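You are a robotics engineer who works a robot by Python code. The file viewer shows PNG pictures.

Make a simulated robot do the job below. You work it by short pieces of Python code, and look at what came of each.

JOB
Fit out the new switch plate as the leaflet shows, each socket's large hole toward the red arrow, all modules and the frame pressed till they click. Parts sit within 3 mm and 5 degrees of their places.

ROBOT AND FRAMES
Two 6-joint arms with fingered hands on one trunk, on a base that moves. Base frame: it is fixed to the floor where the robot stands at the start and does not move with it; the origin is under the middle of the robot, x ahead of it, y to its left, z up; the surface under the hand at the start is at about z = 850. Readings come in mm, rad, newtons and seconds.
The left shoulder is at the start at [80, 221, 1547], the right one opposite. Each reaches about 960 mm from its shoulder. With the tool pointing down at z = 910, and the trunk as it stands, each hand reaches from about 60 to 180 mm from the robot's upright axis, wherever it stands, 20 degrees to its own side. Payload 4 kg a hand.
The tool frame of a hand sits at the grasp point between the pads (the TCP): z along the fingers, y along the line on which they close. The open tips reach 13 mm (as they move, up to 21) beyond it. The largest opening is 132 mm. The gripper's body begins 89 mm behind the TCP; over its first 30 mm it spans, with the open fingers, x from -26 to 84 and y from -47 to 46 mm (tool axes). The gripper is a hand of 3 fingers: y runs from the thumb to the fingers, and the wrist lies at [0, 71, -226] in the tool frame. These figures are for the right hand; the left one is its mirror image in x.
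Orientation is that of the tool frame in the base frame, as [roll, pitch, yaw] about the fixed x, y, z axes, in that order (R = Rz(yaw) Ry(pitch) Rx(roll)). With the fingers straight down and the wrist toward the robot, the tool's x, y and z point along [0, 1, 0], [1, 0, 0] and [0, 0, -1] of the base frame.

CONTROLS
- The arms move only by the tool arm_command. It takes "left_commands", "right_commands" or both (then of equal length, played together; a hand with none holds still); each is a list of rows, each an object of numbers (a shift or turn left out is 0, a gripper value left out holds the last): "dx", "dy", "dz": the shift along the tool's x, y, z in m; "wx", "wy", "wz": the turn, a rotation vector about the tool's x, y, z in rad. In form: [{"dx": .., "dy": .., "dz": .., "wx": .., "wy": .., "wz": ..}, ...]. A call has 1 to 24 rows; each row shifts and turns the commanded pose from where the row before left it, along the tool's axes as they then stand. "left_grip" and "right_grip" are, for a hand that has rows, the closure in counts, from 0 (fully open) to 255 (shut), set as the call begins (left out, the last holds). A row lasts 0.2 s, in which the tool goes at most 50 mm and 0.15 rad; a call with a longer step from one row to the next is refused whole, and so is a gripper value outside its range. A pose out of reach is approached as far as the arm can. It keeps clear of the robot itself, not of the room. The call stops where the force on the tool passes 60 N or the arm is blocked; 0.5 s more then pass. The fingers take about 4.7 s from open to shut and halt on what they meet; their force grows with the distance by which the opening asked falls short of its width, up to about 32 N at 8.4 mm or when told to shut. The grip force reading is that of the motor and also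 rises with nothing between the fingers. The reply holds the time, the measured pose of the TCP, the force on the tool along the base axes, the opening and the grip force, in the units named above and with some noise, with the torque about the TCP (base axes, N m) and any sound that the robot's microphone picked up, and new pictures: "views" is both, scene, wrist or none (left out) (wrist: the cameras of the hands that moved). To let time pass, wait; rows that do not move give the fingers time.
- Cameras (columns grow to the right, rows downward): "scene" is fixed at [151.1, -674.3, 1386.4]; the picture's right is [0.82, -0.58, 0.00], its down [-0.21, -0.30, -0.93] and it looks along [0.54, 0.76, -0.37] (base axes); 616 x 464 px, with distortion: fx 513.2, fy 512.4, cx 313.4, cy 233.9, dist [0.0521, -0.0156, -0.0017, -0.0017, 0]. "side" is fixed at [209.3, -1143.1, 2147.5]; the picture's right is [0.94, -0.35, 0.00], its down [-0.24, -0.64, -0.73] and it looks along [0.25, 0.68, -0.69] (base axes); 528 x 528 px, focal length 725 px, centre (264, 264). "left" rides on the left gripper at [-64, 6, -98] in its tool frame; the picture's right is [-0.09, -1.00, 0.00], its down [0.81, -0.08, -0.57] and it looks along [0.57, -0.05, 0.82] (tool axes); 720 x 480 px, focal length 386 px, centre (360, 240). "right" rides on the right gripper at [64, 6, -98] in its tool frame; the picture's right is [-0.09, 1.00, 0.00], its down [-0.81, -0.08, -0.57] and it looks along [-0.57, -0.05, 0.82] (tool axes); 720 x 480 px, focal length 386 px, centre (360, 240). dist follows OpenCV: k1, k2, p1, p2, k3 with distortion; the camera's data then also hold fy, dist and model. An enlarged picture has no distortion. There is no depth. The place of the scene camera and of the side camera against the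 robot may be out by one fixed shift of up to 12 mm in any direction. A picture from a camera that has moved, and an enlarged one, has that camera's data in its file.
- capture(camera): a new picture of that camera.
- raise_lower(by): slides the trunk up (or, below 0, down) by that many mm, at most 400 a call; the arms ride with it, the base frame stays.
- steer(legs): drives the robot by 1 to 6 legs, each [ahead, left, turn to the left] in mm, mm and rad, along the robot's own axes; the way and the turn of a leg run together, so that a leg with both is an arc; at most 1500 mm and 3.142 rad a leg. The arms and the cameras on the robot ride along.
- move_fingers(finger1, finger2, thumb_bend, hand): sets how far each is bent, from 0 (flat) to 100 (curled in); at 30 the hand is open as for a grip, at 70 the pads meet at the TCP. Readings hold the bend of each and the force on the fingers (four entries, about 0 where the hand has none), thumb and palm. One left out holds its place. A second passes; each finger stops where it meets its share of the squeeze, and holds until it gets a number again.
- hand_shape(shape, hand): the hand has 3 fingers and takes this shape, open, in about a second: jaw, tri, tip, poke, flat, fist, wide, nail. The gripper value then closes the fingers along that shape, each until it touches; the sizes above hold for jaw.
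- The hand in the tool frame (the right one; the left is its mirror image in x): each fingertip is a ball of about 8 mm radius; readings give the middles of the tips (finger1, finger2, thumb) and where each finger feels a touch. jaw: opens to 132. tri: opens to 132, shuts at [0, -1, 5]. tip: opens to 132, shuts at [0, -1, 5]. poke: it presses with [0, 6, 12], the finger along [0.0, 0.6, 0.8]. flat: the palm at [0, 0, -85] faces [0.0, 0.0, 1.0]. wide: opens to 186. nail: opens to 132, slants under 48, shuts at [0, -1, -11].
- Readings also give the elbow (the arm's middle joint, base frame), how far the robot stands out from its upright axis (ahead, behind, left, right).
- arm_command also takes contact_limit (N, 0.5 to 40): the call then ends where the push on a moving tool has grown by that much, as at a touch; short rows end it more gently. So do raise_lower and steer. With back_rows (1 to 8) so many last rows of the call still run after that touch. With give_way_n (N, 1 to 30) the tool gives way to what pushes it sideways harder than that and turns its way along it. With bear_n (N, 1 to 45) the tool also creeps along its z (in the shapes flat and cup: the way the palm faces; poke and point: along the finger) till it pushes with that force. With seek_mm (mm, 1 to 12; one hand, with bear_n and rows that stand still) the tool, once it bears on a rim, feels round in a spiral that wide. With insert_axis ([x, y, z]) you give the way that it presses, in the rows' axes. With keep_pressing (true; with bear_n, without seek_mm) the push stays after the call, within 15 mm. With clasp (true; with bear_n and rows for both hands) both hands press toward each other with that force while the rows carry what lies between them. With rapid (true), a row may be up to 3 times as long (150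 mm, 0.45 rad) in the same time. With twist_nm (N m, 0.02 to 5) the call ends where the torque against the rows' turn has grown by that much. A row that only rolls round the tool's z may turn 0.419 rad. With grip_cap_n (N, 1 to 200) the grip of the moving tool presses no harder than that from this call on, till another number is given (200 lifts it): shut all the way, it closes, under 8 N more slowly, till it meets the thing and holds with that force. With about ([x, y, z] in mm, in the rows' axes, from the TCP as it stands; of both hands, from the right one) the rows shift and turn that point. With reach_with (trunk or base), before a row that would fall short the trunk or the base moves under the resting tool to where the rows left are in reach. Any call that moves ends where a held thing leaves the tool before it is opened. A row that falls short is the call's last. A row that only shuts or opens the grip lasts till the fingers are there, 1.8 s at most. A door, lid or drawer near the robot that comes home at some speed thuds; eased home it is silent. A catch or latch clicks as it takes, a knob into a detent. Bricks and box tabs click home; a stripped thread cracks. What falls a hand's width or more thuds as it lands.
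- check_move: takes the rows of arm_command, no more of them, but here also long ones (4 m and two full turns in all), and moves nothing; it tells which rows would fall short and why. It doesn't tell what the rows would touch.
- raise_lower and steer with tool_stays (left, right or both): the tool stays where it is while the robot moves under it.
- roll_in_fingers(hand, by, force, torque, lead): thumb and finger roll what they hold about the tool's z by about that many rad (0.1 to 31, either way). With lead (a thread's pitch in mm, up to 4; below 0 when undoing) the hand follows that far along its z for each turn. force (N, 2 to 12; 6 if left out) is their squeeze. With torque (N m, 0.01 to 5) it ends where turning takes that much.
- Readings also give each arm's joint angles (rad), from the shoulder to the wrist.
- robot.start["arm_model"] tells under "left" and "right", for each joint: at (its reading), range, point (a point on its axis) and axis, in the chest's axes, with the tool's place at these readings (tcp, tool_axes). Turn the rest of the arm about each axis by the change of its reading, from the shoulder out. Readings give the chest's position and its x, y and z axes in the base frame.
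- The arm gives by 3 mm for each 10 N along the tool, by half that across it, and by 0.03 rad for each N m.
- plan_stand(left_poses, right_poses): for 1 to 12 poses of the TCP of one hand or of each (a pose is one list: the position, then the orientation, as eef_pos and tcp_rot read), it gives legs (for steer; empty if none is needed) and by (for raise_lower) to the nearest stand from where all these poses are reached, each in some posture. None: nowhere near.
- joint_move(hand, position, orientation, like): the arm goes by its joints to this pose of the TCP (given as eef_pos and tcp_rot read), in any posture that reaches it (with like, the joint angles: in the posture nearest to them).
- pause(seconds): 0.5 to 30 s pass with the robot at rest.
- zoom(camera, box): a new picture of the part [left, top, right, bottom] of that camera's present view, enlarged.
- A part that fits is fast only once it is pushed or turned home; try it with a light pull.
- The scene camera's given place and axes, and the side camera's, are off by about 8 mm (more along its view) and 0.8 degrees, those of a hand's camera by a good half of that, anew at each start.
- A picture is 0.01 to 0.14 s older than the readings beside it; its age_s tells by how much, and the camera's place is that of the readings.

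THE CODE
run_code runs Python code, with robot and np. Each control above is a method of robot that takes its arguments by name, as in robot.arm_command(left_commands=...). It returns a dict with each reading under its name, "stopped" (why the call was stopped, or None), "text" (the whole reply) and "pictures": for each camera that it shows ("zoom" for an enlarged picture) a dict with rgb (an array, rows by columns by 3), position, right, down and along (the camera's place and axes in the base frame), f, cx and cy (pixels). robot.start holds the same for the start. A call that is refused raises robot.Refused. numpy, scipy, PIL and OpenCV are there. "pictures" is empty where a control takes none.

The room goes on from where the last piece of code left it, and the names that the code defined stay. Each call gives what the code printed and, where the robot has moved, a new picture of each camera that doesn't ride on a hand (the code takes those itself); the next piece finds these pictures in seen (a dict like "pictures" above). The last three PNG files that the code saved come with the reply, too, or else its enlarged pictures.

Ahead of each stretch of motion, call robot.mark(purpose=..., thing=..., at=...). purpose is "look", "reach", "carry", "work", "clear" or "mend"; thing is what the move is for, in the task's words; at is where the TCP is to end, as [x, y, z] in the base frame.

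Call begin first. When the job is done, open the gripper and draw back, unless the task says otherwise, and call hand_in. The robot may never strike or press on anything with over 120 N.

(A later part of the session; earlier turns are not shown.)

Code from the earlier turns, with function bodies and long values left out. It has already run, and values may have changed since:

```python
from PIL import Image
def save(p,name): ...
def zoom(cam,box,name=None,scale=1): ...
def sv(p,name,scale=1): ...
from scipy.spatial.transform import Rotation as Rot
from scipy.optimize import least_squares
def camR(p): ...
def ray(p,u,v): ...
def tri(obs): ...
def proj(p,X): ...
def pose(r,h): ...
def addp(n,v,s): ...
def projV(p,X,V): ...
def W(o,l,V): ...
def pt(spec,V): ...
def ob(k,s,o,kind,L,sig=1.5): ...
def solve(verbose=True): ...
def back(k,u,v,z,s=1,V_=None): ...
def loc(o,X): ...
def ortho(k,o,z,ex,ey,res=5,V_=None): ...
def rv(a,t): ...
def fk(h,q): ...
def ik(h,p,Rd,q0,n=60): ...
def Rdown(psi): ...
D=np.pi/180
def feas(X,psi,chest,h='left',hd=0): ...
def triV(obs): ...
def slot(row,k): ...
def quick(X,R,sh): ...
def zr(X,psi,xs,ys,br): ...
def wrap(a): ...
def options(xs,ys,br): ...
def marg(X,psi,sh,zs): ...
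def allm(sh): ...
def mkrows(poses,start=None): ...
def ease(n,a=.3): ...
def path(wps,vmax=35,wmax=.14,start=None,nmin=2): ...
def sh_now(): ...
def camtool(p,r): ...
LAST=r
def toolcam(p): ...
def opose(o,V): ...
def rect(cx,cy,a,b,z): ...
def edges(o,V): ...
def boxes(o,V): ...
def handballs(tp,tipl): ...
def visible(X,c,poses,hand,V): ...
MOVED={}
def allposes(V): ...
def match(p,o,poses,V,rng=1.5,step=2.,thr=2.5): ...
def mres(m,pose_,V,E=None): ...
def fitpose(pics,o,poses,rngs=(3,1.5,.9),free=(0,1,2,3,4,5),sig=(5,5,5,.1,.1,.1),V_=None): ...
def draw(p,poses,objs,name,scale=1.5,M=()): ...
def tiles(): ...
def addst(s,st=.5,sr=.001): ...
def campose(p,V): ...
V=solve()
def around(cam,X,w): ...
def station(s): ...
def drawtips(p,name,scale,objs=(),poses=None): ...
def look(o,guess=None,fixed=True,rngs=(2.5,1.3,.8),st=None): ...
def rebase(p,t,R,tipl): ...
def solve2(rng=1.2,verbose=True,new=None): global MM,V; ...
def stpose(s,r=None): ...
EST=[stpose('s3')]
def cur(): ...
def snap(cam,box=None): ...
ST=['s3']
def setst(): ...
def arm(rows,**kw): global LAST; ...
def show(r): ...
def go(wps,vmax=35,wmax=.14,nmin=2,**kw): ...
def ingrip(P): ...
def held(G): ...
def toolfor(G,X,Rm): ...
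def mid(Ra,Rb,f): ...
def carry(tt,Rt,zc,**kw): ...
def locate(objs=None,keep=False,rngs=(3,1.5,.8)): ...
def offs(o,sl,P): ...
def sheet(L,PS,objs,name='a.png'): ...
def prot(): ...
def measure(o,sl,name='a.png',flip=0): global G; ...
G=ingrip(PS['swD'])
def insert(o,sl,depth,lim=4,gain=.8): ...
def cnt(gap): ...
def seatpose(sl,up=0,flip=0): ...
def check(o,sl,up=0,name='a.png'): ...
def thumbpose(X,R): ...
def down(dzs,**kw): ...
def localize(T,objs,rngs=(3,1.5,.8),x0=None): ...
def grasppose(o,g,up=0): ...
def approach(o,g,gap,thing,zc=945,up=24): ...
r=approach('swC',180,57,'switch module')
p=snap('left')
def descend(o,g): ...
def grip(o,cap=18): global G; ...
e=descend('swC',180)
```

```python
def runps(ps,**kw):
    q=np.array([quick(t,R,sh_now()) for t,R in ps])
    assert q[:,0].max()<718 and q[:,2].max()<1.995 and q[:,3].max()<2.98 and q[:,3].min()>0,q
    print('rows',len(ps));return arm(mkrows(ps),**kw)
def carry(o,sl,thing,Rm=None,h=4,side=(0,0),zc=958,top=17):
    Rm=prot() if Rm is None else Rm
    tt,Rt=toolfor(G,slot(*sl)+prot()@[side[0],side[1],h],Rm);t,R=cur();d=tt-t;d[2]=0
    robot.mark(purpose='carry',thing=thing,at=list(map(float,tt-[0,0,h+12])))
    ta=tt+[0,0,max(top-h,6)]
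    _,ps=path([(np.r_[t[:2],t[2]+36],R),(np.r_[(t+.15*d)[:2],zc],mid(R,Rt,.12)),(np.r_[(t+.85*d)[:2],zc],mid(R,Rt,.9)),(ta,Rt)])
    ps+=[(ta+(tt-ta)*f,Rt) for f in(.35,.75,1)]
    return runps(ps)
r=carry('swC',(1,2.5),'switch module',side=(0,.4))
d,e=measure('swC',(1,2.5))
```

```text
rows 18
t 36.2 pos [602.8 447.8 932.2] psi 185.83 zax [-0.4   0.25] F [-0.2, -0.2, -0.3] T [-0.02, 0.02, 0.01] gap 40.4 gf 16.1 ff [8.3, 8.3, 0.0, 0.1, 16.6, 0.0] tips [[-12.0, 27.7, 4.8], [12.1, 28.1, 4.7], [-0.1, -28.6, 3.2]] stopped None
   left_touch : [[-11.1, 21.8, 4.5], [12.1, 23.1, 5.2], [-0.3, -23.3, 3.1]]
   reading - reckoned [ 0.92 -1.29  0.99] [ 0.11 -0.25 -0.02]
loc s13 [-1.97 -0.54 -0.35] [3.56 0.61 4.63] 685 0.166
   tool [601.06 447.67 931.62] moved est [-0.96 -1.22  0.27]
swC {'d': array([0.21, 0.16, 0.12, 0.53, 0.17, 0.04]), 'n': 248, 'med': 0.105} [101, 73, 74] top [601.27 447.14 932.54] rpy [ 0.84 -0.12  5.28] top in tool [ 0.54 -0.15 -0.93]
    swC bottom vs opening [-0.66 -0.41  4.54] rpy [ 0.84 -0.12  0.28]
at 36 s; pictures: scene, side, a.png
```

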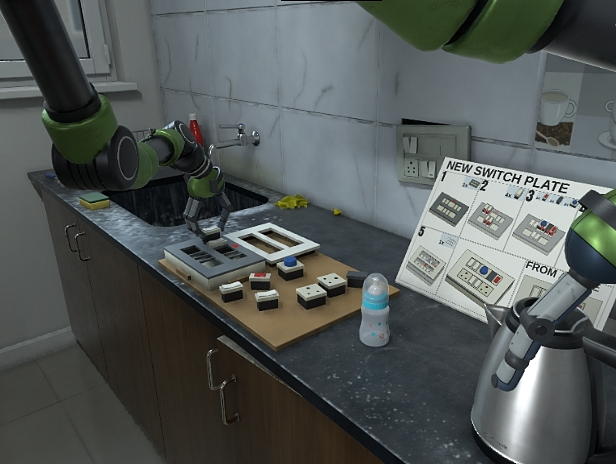

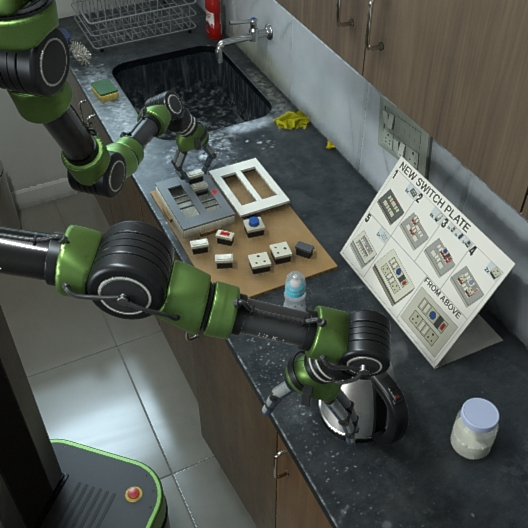

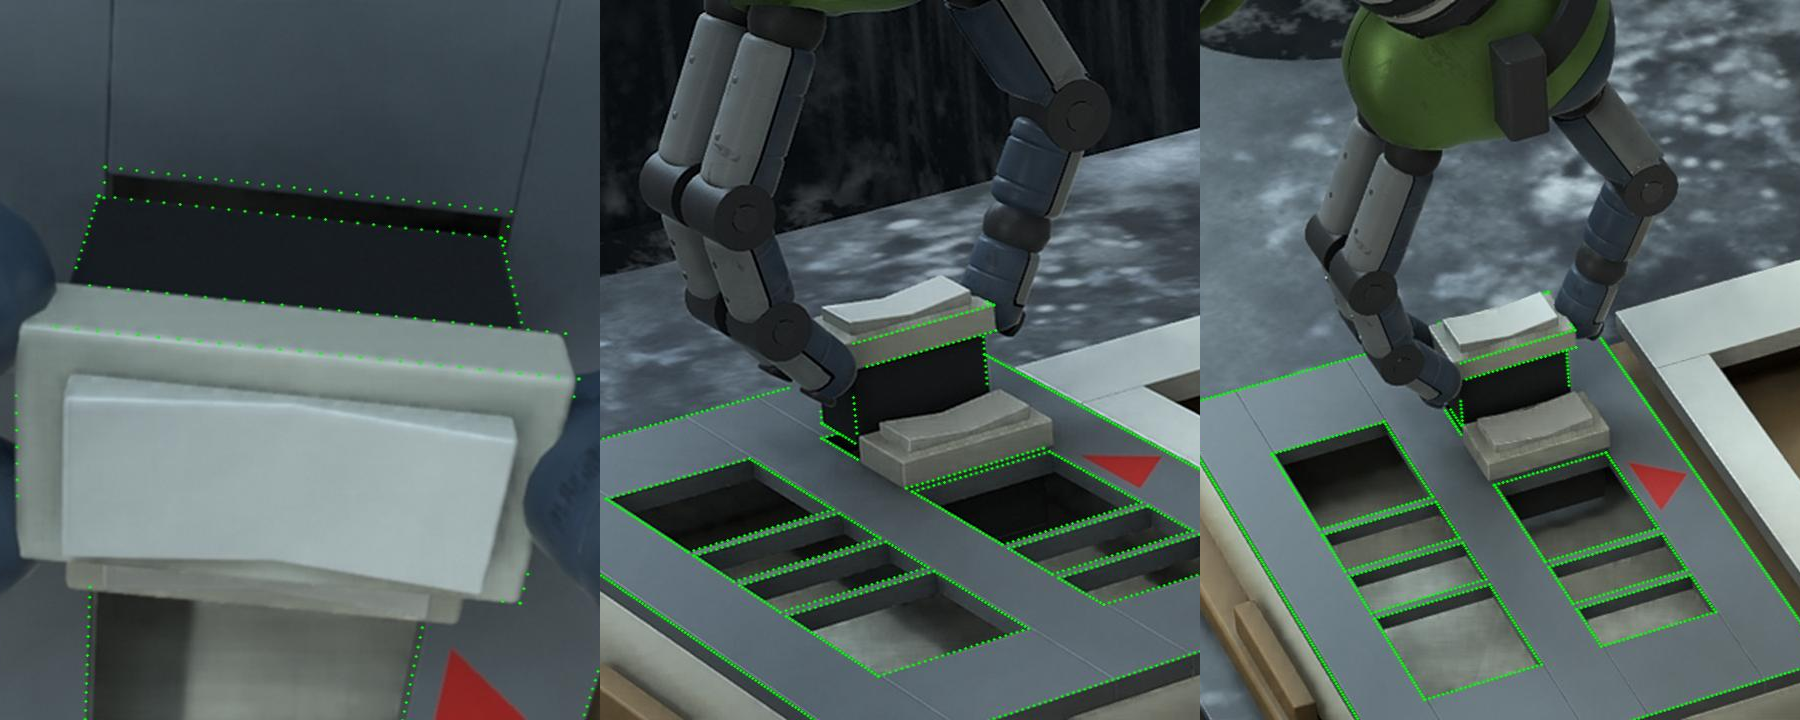

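```python
def replate():
    c=W('plate',(0,0,30),V);L=[around('scene',c,106),around('side',c,90)]
    P,info,M=fitpose(L,'plate',allposes(V),rngs=(1.5,.8),free=(0,1,5))
    V['plate_x'],V['plate_y']=P[0][:2];V['plate_a']=np.arctan2(P[1][1,0],P[1][0,0]);print('plate',info,P[0][:2],round(V['plate_a']/D,2))
def measure(o,sl,name='a.png'):
    global G
    MOVED[o]=held(G);replate();locate(['plate'])
    PS,L=look(o,held(G),st=ST[0]);MOVED[o]=PS[o];G=ingrip(PS[o]);d=offs(o,sl,PS[o]);sheet(L,PS,[o,'plate'],name);return d
d,e=measure('swC',(1,2.5))
```

```text
plate {'d': array([ 0.66, -0.15, -0.1 ]), 'n': 1046, 'med': 0.04} [577.06 383.81] 4.89
loc s13 [-1.24 -0.64 -0.82] [1.76 0.93 2.46] 387 0.075
   tool [601.62 447.36 931.26] moved est [ 0.57 -0.31 -0.37]
swC {'d': array([-0.22,  0.22,  0.38, -0.07,  0.03, -0.13]), 'n': 243, 'med': 0.082} [102, 72, 69] top [601.61 447.06 932.56] rpy [ 0.67 -0.06  5.02] top in tool [ 0.29  0.05 -1.31]
    swC bottom vs opening [-1.1  -0.35  4.55] rpy [ 0.67 -0.06  0.13]
at 36 s; pictures: a.png
```

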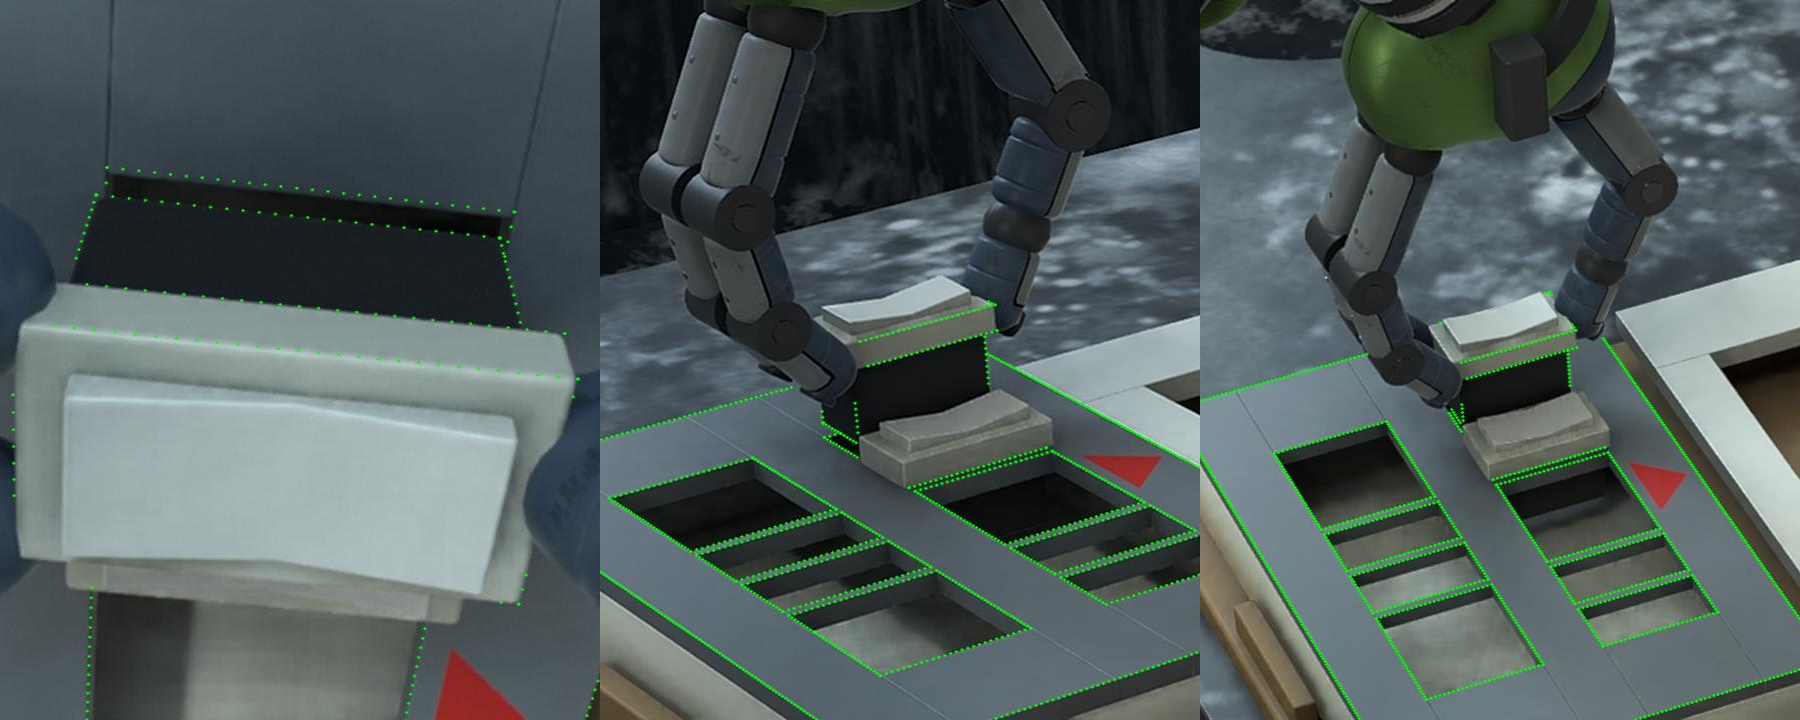

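```python
p=snap('left');draw(p,allposes(V),list(allposes(V)),'a.png',2)
h=snap('left',[280,130,460,250]);draw(h,allposes(V),['plate','swC'],'b.png',1.6)
```

```text
at 36 s; pictures: a.png, b.png
```

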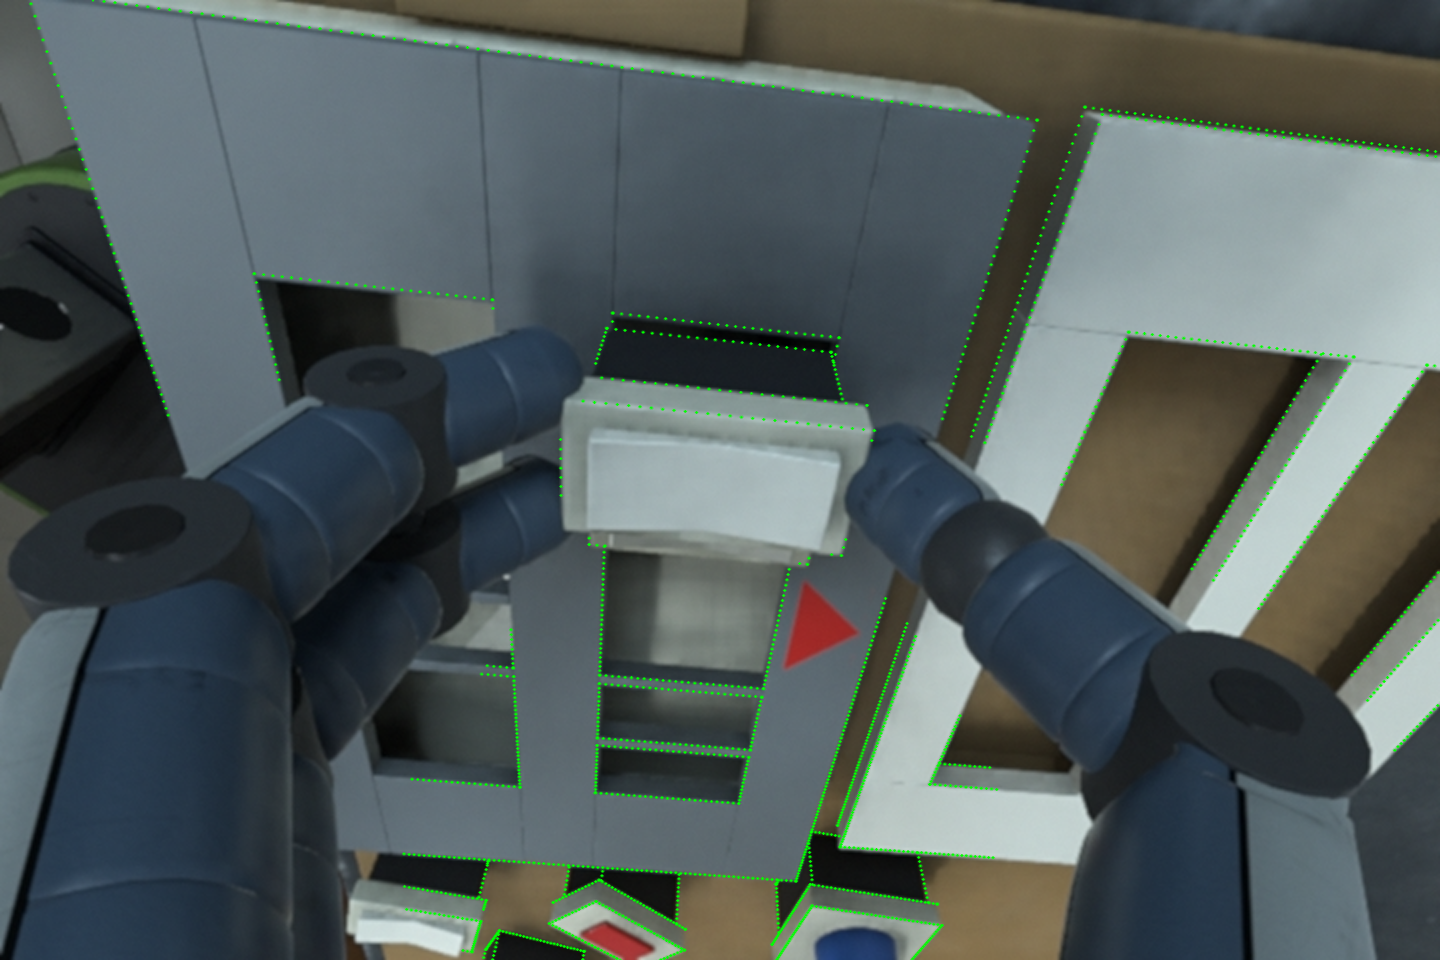

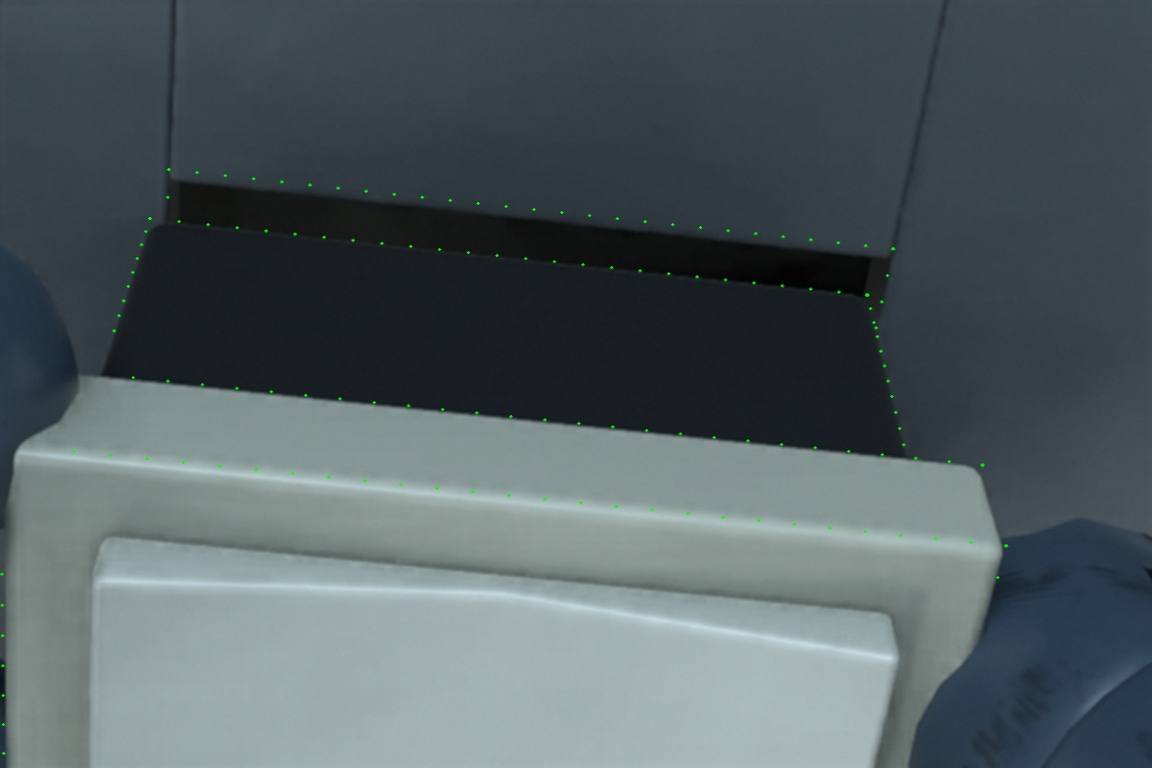

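```python
_edges,_boxes=edges,boxes;V['tp']=5.4
def edges(o,V):
    E=_edges(o,V)
    return np.r_[E,E-[0,0,V['tp']]] if o=='plate' else E
def boxes(o,V):
    if o!='plate': return _boxes(o,V)
    B=lambda cx,cy,a,b,z0,z1:((cx-a,cy-b,z0),(cx+a,cy+b,z1));z=(V['hp']-V['tp'],V['hp']);e=V['rowx']+V['ow'];g=3*V['pitch']-V['oL']
    L=[B(0,0,V['rowx']-V['ow'],V['PL'],*z)]+[B(s*(e+V['PW'])/2,0,(V['PW']-e)/2,V['PL'],*z) for s in(-1,1)]+[B(0,s*(V['oL']+V['PL'])/2,V['PW'],(V['PL']-V['oL'])/2,*z) for s in(-1,1)]
    L+=[B(r_*V['rowx'],k*V['pitch'],V['ow']+1,g,*z) for r_,k in((1,2),(1,1),(1,-1),(1,-2),(-1,1),(-1,0),(-1,-1))]
    return L+[B(0,0,V['PW']-.5,V['PL']-.5,0,z[0]-.2)]
c=W('plate',(0,0,30),V);L=[around('scene',c,106),around('side',c,90)];PS=allposes(V)
M=[match(p,'plate',PS,V,1.2,2.5) for p in L]
res=least_squares(lambda x:np.concatenate([mres(m,PS['plate'],{**V,'tp':5.4+x[0]}) for m in M])/.25,[0.],loss='cauchy');V['tp']=5.4+res.x[0];print(V['tp'])
d,e=measure('swC',(1,2.5))
r=insert('swC',(1,2.5),14,gain=.7)
d,e=measure('swC',(1,2.5),'b.png')
```

```text
5.709033710791792
plate {'d': array([-0.01, -0.01,  0.02]), 'n': 1489, 'med': 0.065} [577.05 383.8 ] 4.91
loc s13 [-1.44  0.13 -0.79] [0.29 0.15 2.39] 378 0.063
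   tool [601.49 447.98 931.39] moved est [-0.13  0.62  0.13]
swC {'d': array([ 0.14, -0.2 , -0.36,  0.09, -0.03,  0.05]), 'n': 244, 'med': 0.072} [102, 72, 70] top [601.62 447.48 932.34] rpy [ 0.67 -0.13  5.06] top in tool [ 0.51 -0.07 -0.95]
    swC bottom vs opening [-1.    0.06  4.33] rpy [ 0.67 -0.13  0.16]
t 37.8 pos [602.9 448.  914. ] psi 185.88 zax [-0.43 -0.62] F [1.9, -1.4, 0.9] T [0.01, 0.0, -0.01] gap 40.4 gf 16.1 ff [7.8, 7.9, 0.0, 0.0, 17.3, 0.1] tips [[-12.0, 27.7, 4.8], [12.1, 28.1, 4.7], [-0.1, -28.6, 3.2]] stopped None
   left_touch : [[-11.4, 22.1, 5.0], [12.0, 23.1, 5.6], [-0.1, -23.0, 3.4]]
   reading - reckoned [ 0.67 -0.34  0.95] [-0.2  -0.05  0.08]
plate {'d': array([-0.  , -0.01, -0.  ]), 'n': 1461, 'med': 0.069} [577.05 383.79] 4.9
loc s14 [-0.97  0.54  0.11] [ 0.91 -0.36  0.56] 382 0.06
   tool [602.   448.64 914.06] moved est [-0.33  0.35  0.86]
swC {'d': array([ 0.05, -0.19, -0.13, -0.41, -0.16, -0.02]), 'n': 126, 'med': 0.051} [68, 29, 29] top [602.16 447.98 914.89] rpy [-0.58 -0.18  5.  ] top in tool [ 0.68 -0.09 -0.83]
    swC bottom vs opening [ -0.39  -0.11 -13.12] rpy [-0.58 -0.18  0.09]
at 38 s; pictures: scene, side, a.png, b.png
```

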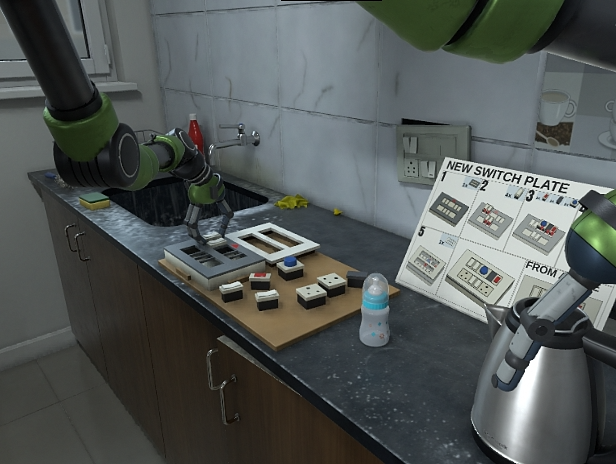

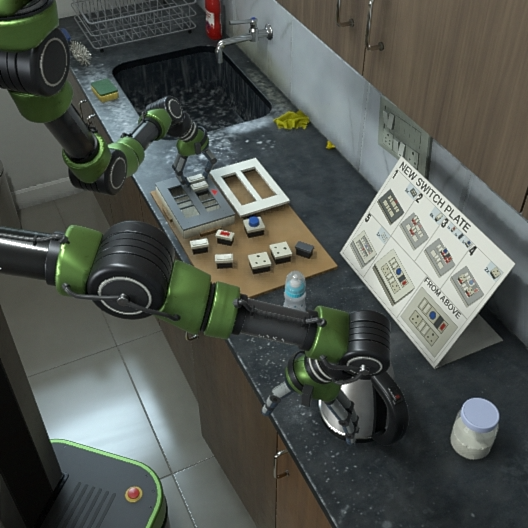

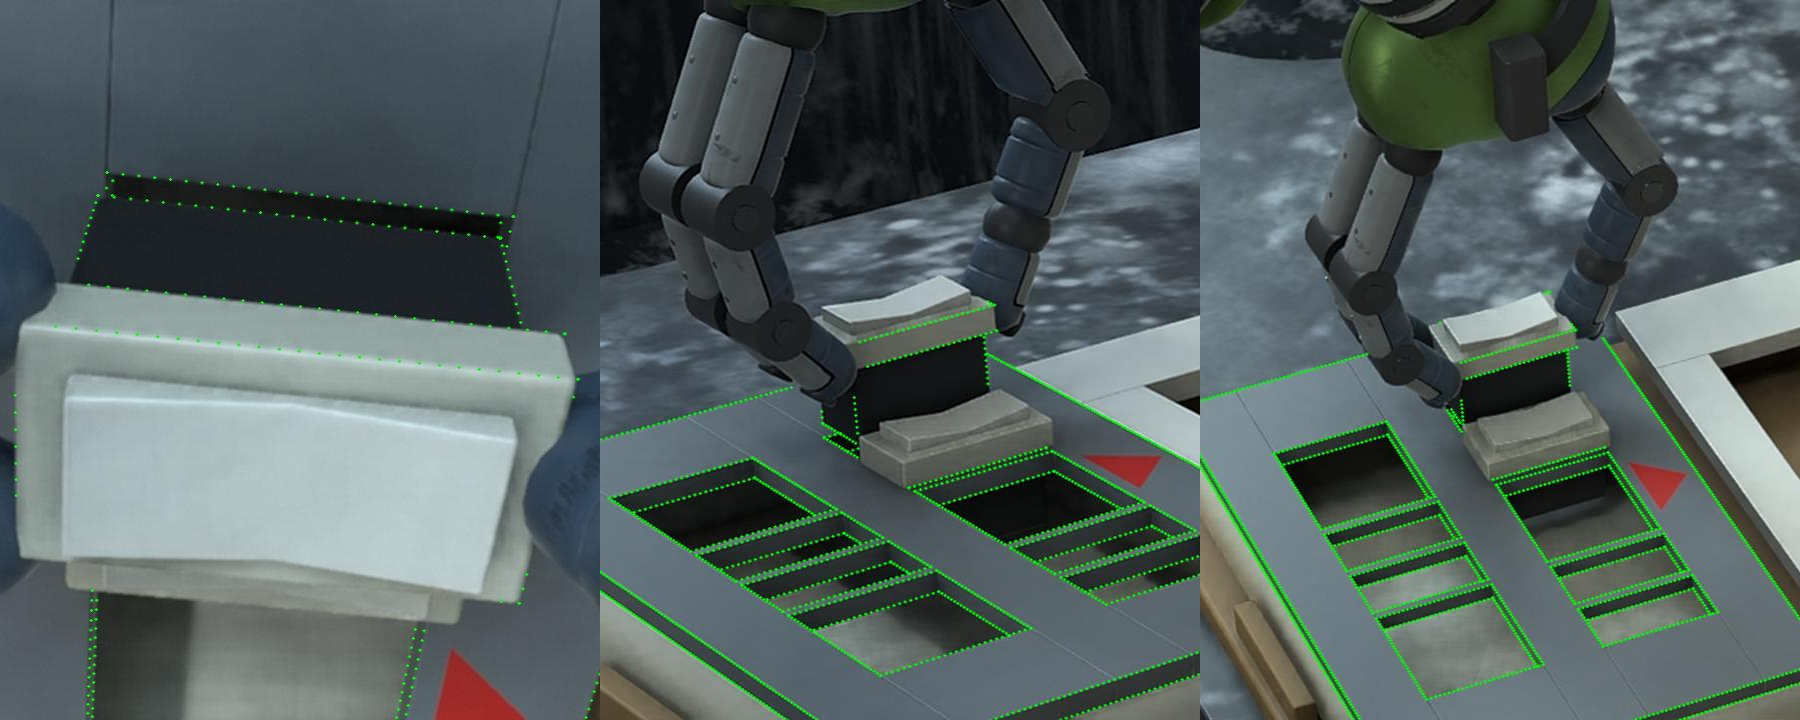

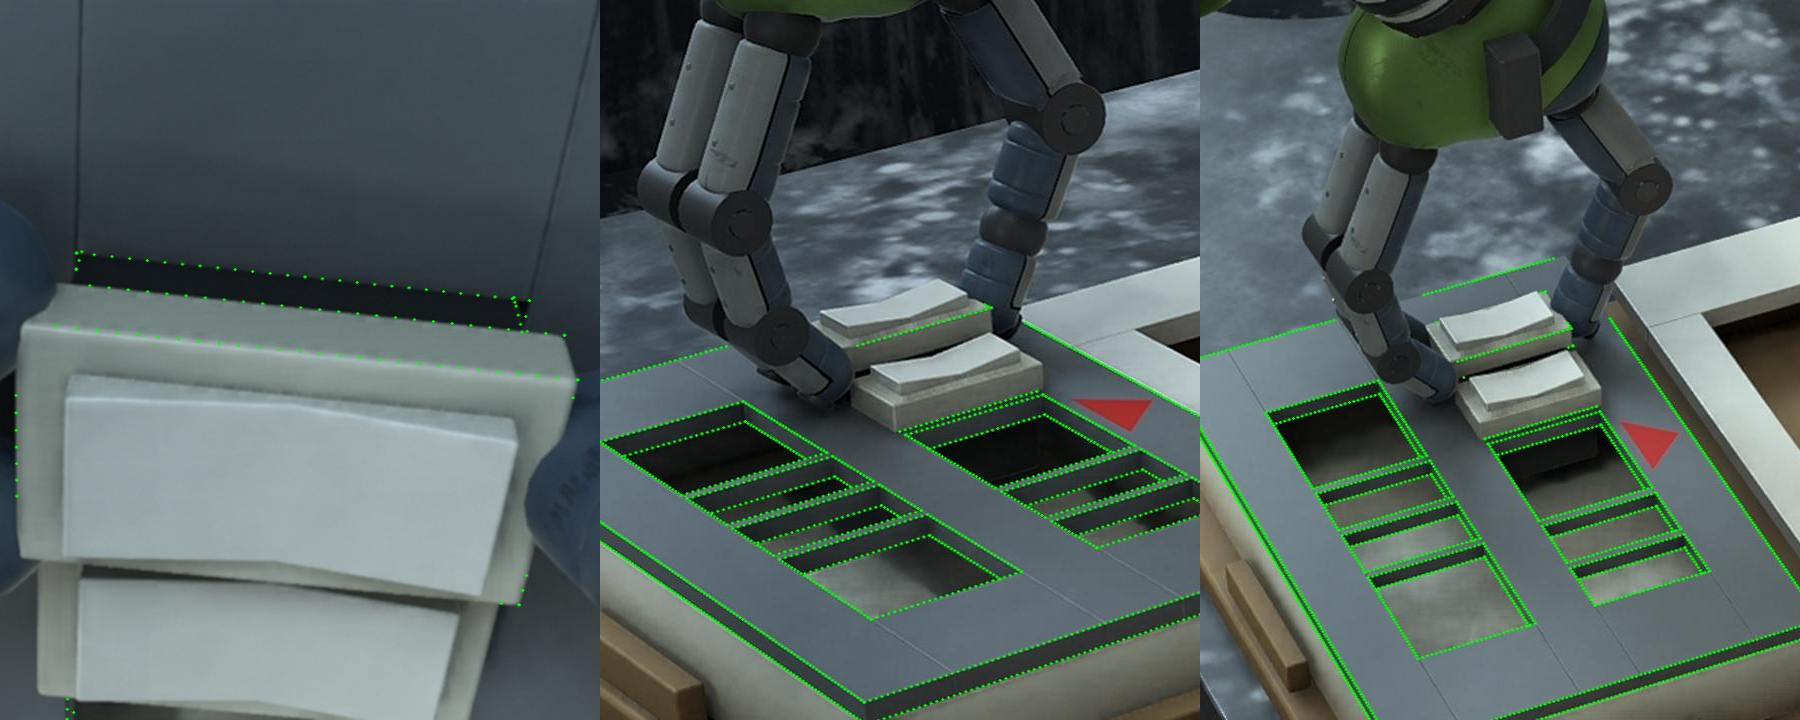

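```python
def release_press(o,sl,thing,gap=56,psi=180,over=20,first=5,lim=22,off=(0,0)):
    global CMD
    r=arm([{}],left_grip=cnt(gap))
    t,R=cur();tp_=thumbpose(slot(*sl)+prot()@[off[0],off[1],over],Rdown(V['plate_a']+psi*D))
    robot.mark(purpose='work',thing=thing,at=list(map(float,tp_[0]-[0,0,first+3])))
    r=go(([(np.r_[t[:2],tp_[0][2]+1],R)] if tp_[0][2]-t[2]>2 else [])+[tp_],vmax=14)
    MOVED[o]=seatpose(sl,2);locate(['plate']);up=check(o,sl,2)
    if not(abs(up[2]-9.4)<1.3): print('NOT RESTING AS EXPECTED');return False
    t,R=cur();r=down([first-2,2]+[1.5]*12,contact_limit=lim)
    locate(['plate']);CMD=(np.r_[t[:2],cur()[0][2]-8],R);check(o,sl,.6)
    return 'snap' in str(r.get('heard'))
def check(o,sl,up=0,name='a.png'):
    PS,L=look(o,seatpose(sl,up),st=ST[0]);MOVED[o]=PS[o];top=PS[o][0]+PS[o][1]@[0,0,V['hm']];u=prot().T@(top-slot(*sl));print('    top vs opening',u);sheet(L,PS,[o],name);return u
def look(o,guess=None,fixed=True,rngs=(2.5,1.3,.8),st=None):
    PS=allposes(V)
    if guess is not None: PS[o]=guess
    c=PS[o][0]+[0,0,20];u,v=projV(snap('left'),c,V)[0];u=np.clip(u,150,570);v=np.clip(v,100,380)
    L=[snap('left',[u-150,v-100,u+150,v+100])]
    if fixed: L+=[around('scene',c,103),around('side',c,88)]
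    PS[o],info,M=fitpose(L,o,PS,rngs=rngs);t,R=cur();top=PS[o][0]+PS[o][1]@[0,0,V['hm']]
    print(o,info,[len(m['I']) for m in M],'top',top,'rpy',Rot.from_matrix(PS[o][1]).as_euler('xyz')/D,'top in tool',R.T@(top-t))
    return PS,L
def sheet(L,PS,objs,name='a.png'):
    ims=[]
    for p in L:
        draw(p,PS,objs,'t.jpg',(500 if p['cam']=='left' else 680)/p['rgb'].shape[0]);im=np.array(Image.open('t.jpg'));h,w=im.shape[:2];ims.append(im[h//2-240:h//2+240,w//2-240:w//2+240])
    Image.fromarray(np.hstack(ims)).save(name)
ok=release_press('swC',(1,2.5),'switch module');print(ok)
```

```text
t 39.0 pos [602.8 448.7 914.6] psi 185.88 zax [-0.49 -0.63] F [-0.1, -0.3, 0.1] T [0.01, 0.01, 0.0] gap 54.3 gf 0.0 ff [0.1, 0.0, 0.0, 0.0, 0.0, 0.0] tips [[-12.2, 35.1, 5.5], [11.8, 35.6, 7.1], [0.5, -35.9, 3.2]] stopped None
   left_mean force : [1.09, 0.01, 0.33]
   reading - reckoned [0.8  0.06 0.54] [-0.06  0.08 -0.03]
rows 5
t 40.5 pos [569.  444.5 933.2] psi 184.69 zax [-0.31 -0.14] F [0.4, -0.5, -0.3] T [0.04, -0.01, -0.04] gap 54.4 gf 0.1 ff [0.0, 0.1, 0.0, 0.1, 0.0, 0.0] tips [[-12.2, 35.1, 5.5], [11.8, 35.6, 7.1], [0.5, -35.9, 3.2]] stopped None
   reading - reckoned [ 2.12 -0.27  1.48] [-0.14  0.31 -0.22]
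loc s16 [-1.9  -0.17 -0.74] [ 1.52 -0.55  0.63] 522 0.069
   tool [567.2  444.49 932.37] moved est [-0.   -0.24  0.43]
swC {'d': array([ 0.09, -0.62, -0.3 ,  0.01,  0.24,  0.19]), 'n': 156, 'med': 0.061} [77, 36, 43] top [602.76 447.22 907.75] rpy [0.04 0.24 5.1 ] top in tool [  0.2  -35.78  24.45]
    top vs opening [ 0.05 -0.63  9.03]
t 43.9 pos [569.8 446.7 923.7] psi 184.39 zax [2.19 0.4 ] F [-2.8, -2.5, 6.1] T [0.0, -0.27, -0.05] gap 53.8 gf 0.0 ff [0.0, 0.0, 0.0, 0.1, 7.1, 0.0] tips [[-12.2, 35.1, 5.5], [11.8, 35.6, 7.1], [-0.5, -37.4, 4.9]] stopped stopped in row 14 (left hand): the force on the tool changed by as much as was asked; the commanded pose now lies on the row's line, as far along as the tool got
   left_touch : [None, None, [0.5, -39.7, 15.0]]
   heard : snap
   stopped in row 14 (left hand) : the force on the tool changed by as much as was asked; the commanded pose now lies on the row's line, as far along as the tool got
   reading - reckoned [ 2.6   2.21 14.33] [ 0.46 -2.46 -0.33]
loc s17 [-1.13 -0.14 -0.62] [-0.26  0.31  1.77] 541 0.075
   tool [568.75 446.56 923.09] moved est [-1.05 -0.14 -0.61]
swC {'d': array([ 0.16, -0.5 ,  0.08, -0.1 ,  0.34,  0.16]), 'n': 172, 'med': 0.084} [97, 34, 41] top [602.84 447.34 906.73] rpy [-0.07  0.35  5.07] top in tool [  1.95 -33.39  17.64]
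    top vs opening [ 0.14 -0.51  8.01]
True
at 44 s; pictures: scene, side, a.png
```

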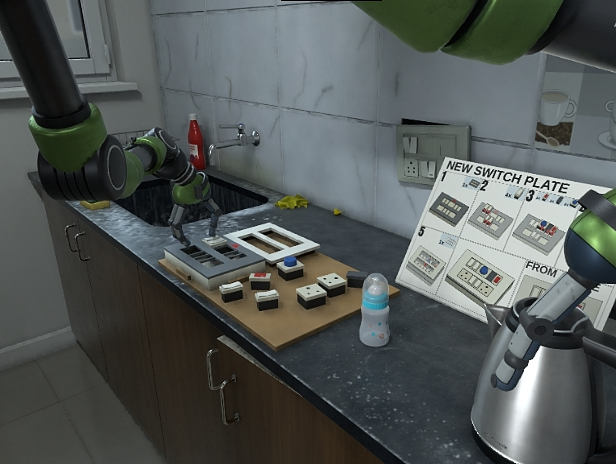

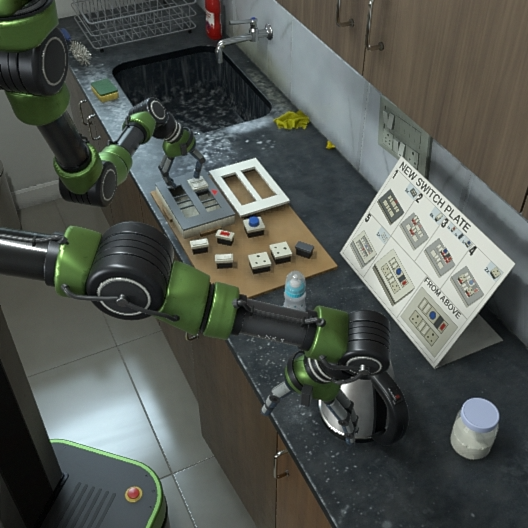

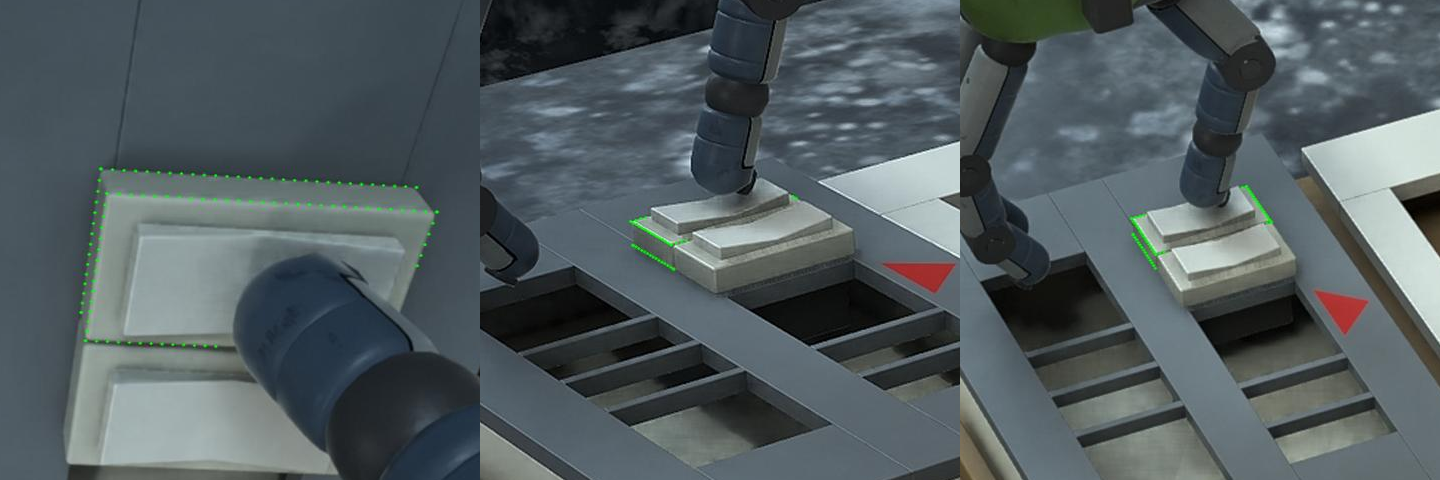

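```python
def grasppose(o,g,up=0):
    R=Rdown(V[o+'_a']+g*D);return W(o,(0,0,V['hm']+.7+up),V)-.3*R[:,1],R
def approach(o,g,gap,thing,zc=945,up=22):
    EST[0]=CMD
    t,R=cur();tt,Rt=grasppose(o,g,up);d=tt-t;d[2]=0
    robot.mark(purpose='reach',thing=thing,at=list(map(float,grasppose(o,g)[0])))
    r=go([(np.r_[t[:2],t[2]+24],R),(np.r_[(t+.15*d)[:2],max(zc,t[2]+30)],mid(R,Rt,.13)),(np.r_[(t+.85*d)[:2],zc],mid(R,Rt,.88)),(tt,Rt)],left_grip=cnt(gap))
    locate([k for k in allposes(V) if k not in MOVED and k!='plate']);t,R=cur();print('   module top in tool',R.T@(W(o,(0,0,V['hm']),V)-t));return r
def pick(o,g,thing,gap=56,tol=1.1,**kw):
    approach(o,g,gap,thing,**kw);t,R=cur()
    if np.linalg.norm(t-pose(LAST,'left')[0])>3.5: print('CHECK');return False
    e=descend(o,g)
    if abs(e[0])<tol and abs(e[2]-.5)<1.3 and abs(e[1])<3: grip(o,16);return True
    print('NOT GRIPPED');return False
ok=pick('swB',180,'switch module')
if ok:
    r=carry('swB',(-1,-.5),'switch module',zc=952,top=12);d,e=measure('swB',(-1,-.5),'b.png')
```

```text
rows 12
t 46.9 pos [582.3 137.3 920.8] psi 163.87 zax [1.74 0.33] F [0.3, 0.3, 0.4] T [-0.02, -0.01, 0.02] gap 54.7 gf 0.1 ff [0.1, 0.0, 0.0, 0.0, 0.1, 0.0] tips [[-12.2, 35.1, 5.5], [11.8, 35.6, 7.1], [-0.7, -36.9, 3.6]] stopped None
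   reading - reckoned [1.41 3.05 5.78] [ 0.33 -1.74 -0.08]
loc s18 [ 0.77 -0.74 -1.01] [0.58 2.07 0.76] 261 0.061
   tool [582.91 136.61 919.77] moved est [ 0.61 -0.69 -1.03]
   module top in tool [ 3.21  2.28 27.36]
rows 4
t 48.3 pos [581.9 134.5 892.8] psi 163.83 zax [0.16 0.01] F [0.0, 0.3, -0.2] T [0.03, -0.01, -0.02] gap 54.7 gf 0.0 ff [0.0, 0.0, 0.0, 0.0, 0.0, 0.0] tips [[-12.2, 35.1, 5.5], [11.8, 35.6, 7.1], [-0.7, -36.9, 3.6]] stopped None
   reading - reckoned [ 1.01  0.25 -0.22] [ 0.01 -0.16 -0.12]
loc s19 [-0.82 -0.27  0.42] [1.01 1.98 2.03] 168 0.057
   tool [581.01 134.31 893.18] moved est [-0.03  0.02  0.19]
   module top in tool [0.09 0.4  0.86]
t 49.5 pos [581.8 134.4 892.6] psi 163.83 zax [0.05 0.05] F [0.1, 0.3, 0.1] T [0.01, -0.02, 0.0] gap 41.4 gf 16.3 ff [7.3, 7.2, 0.0, 0.0, 14.4, 0.1] tips [[-12.6, 28.4, 5.0], [11.5, 27.8, 4.6], [0.2, -28.8, 3.2]] stopped None
   left_mean force : [-0.19, -0.11, 0.24]
   left_touch : [[-11.3, 21.5, 4.8], [10.9, 22.8, 5.2], [0.2, -23.1, 3.0]]
   reading - reckoned [ 0.79  0.09 -0.58] [-0.03 -0.   -0.12]
swB {'d': array([ 0.42, -0.15,  0.76, -0.39, -0.47, -0.96]), 'n': 302, 'med': 0.084} [104, 108, 90] top [580.98 134.22 893.08] rpy [ -0.24  -0.57 -17.01] top in tool [0.14 0.11 0.01]
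rows 13
t 52.5 pos [548.1 369.4 931.5] psi 185.60 zax [-0.56  0.12] F [-0.6, -0.3, -0.1] T [0.03, 0.0, 0.03] gap 40.8 gf 16.1 ff [7.8, 7.3, 0.1, 0.0, 15.2, 0.0] tips [[-12.6, 28.4, 5.0], [11.5, 27.8, 4.6], [0.2, -28.8, 3.2]] stopped None
   left_touch : [[-10.6, 21.3, 5.7], [10.5, 22.2, 5.0], [-0.1, -22.8, 3.0]]
   reading - reckoned [ 0.78  0.38 -0.53] [-0.15 -0.   -0.22]
plate {'d': array([0.17, 0.18, 0.  ]), 'n': 1204, 'med': 0.063} [577.21 383.97] 4.91
loc s21 [-1.55 -0.43  0.38] [0.62 1.35 0.83] 343 0.041
   tool [546.47 369.04 931.82] moved est [-0.98 -0.04 -0.12]
swB {'d': array([0.32, 0.16, 0.33, 1.03, 0.16, 0.08]), 'n': 295, 'med': 0.085} [104, 91, 100] top [546.7  368.97 932.14] rpy [0.93 0.16 4.81] top in tool [ 0.09 -0.22 -0.32]
    swB bottom vs opening [-0.78  0.47  4.13] rpy [ 0.93  0.16 -0.09]
at 52 s; pictures: scene, side, a.png, b.png
```

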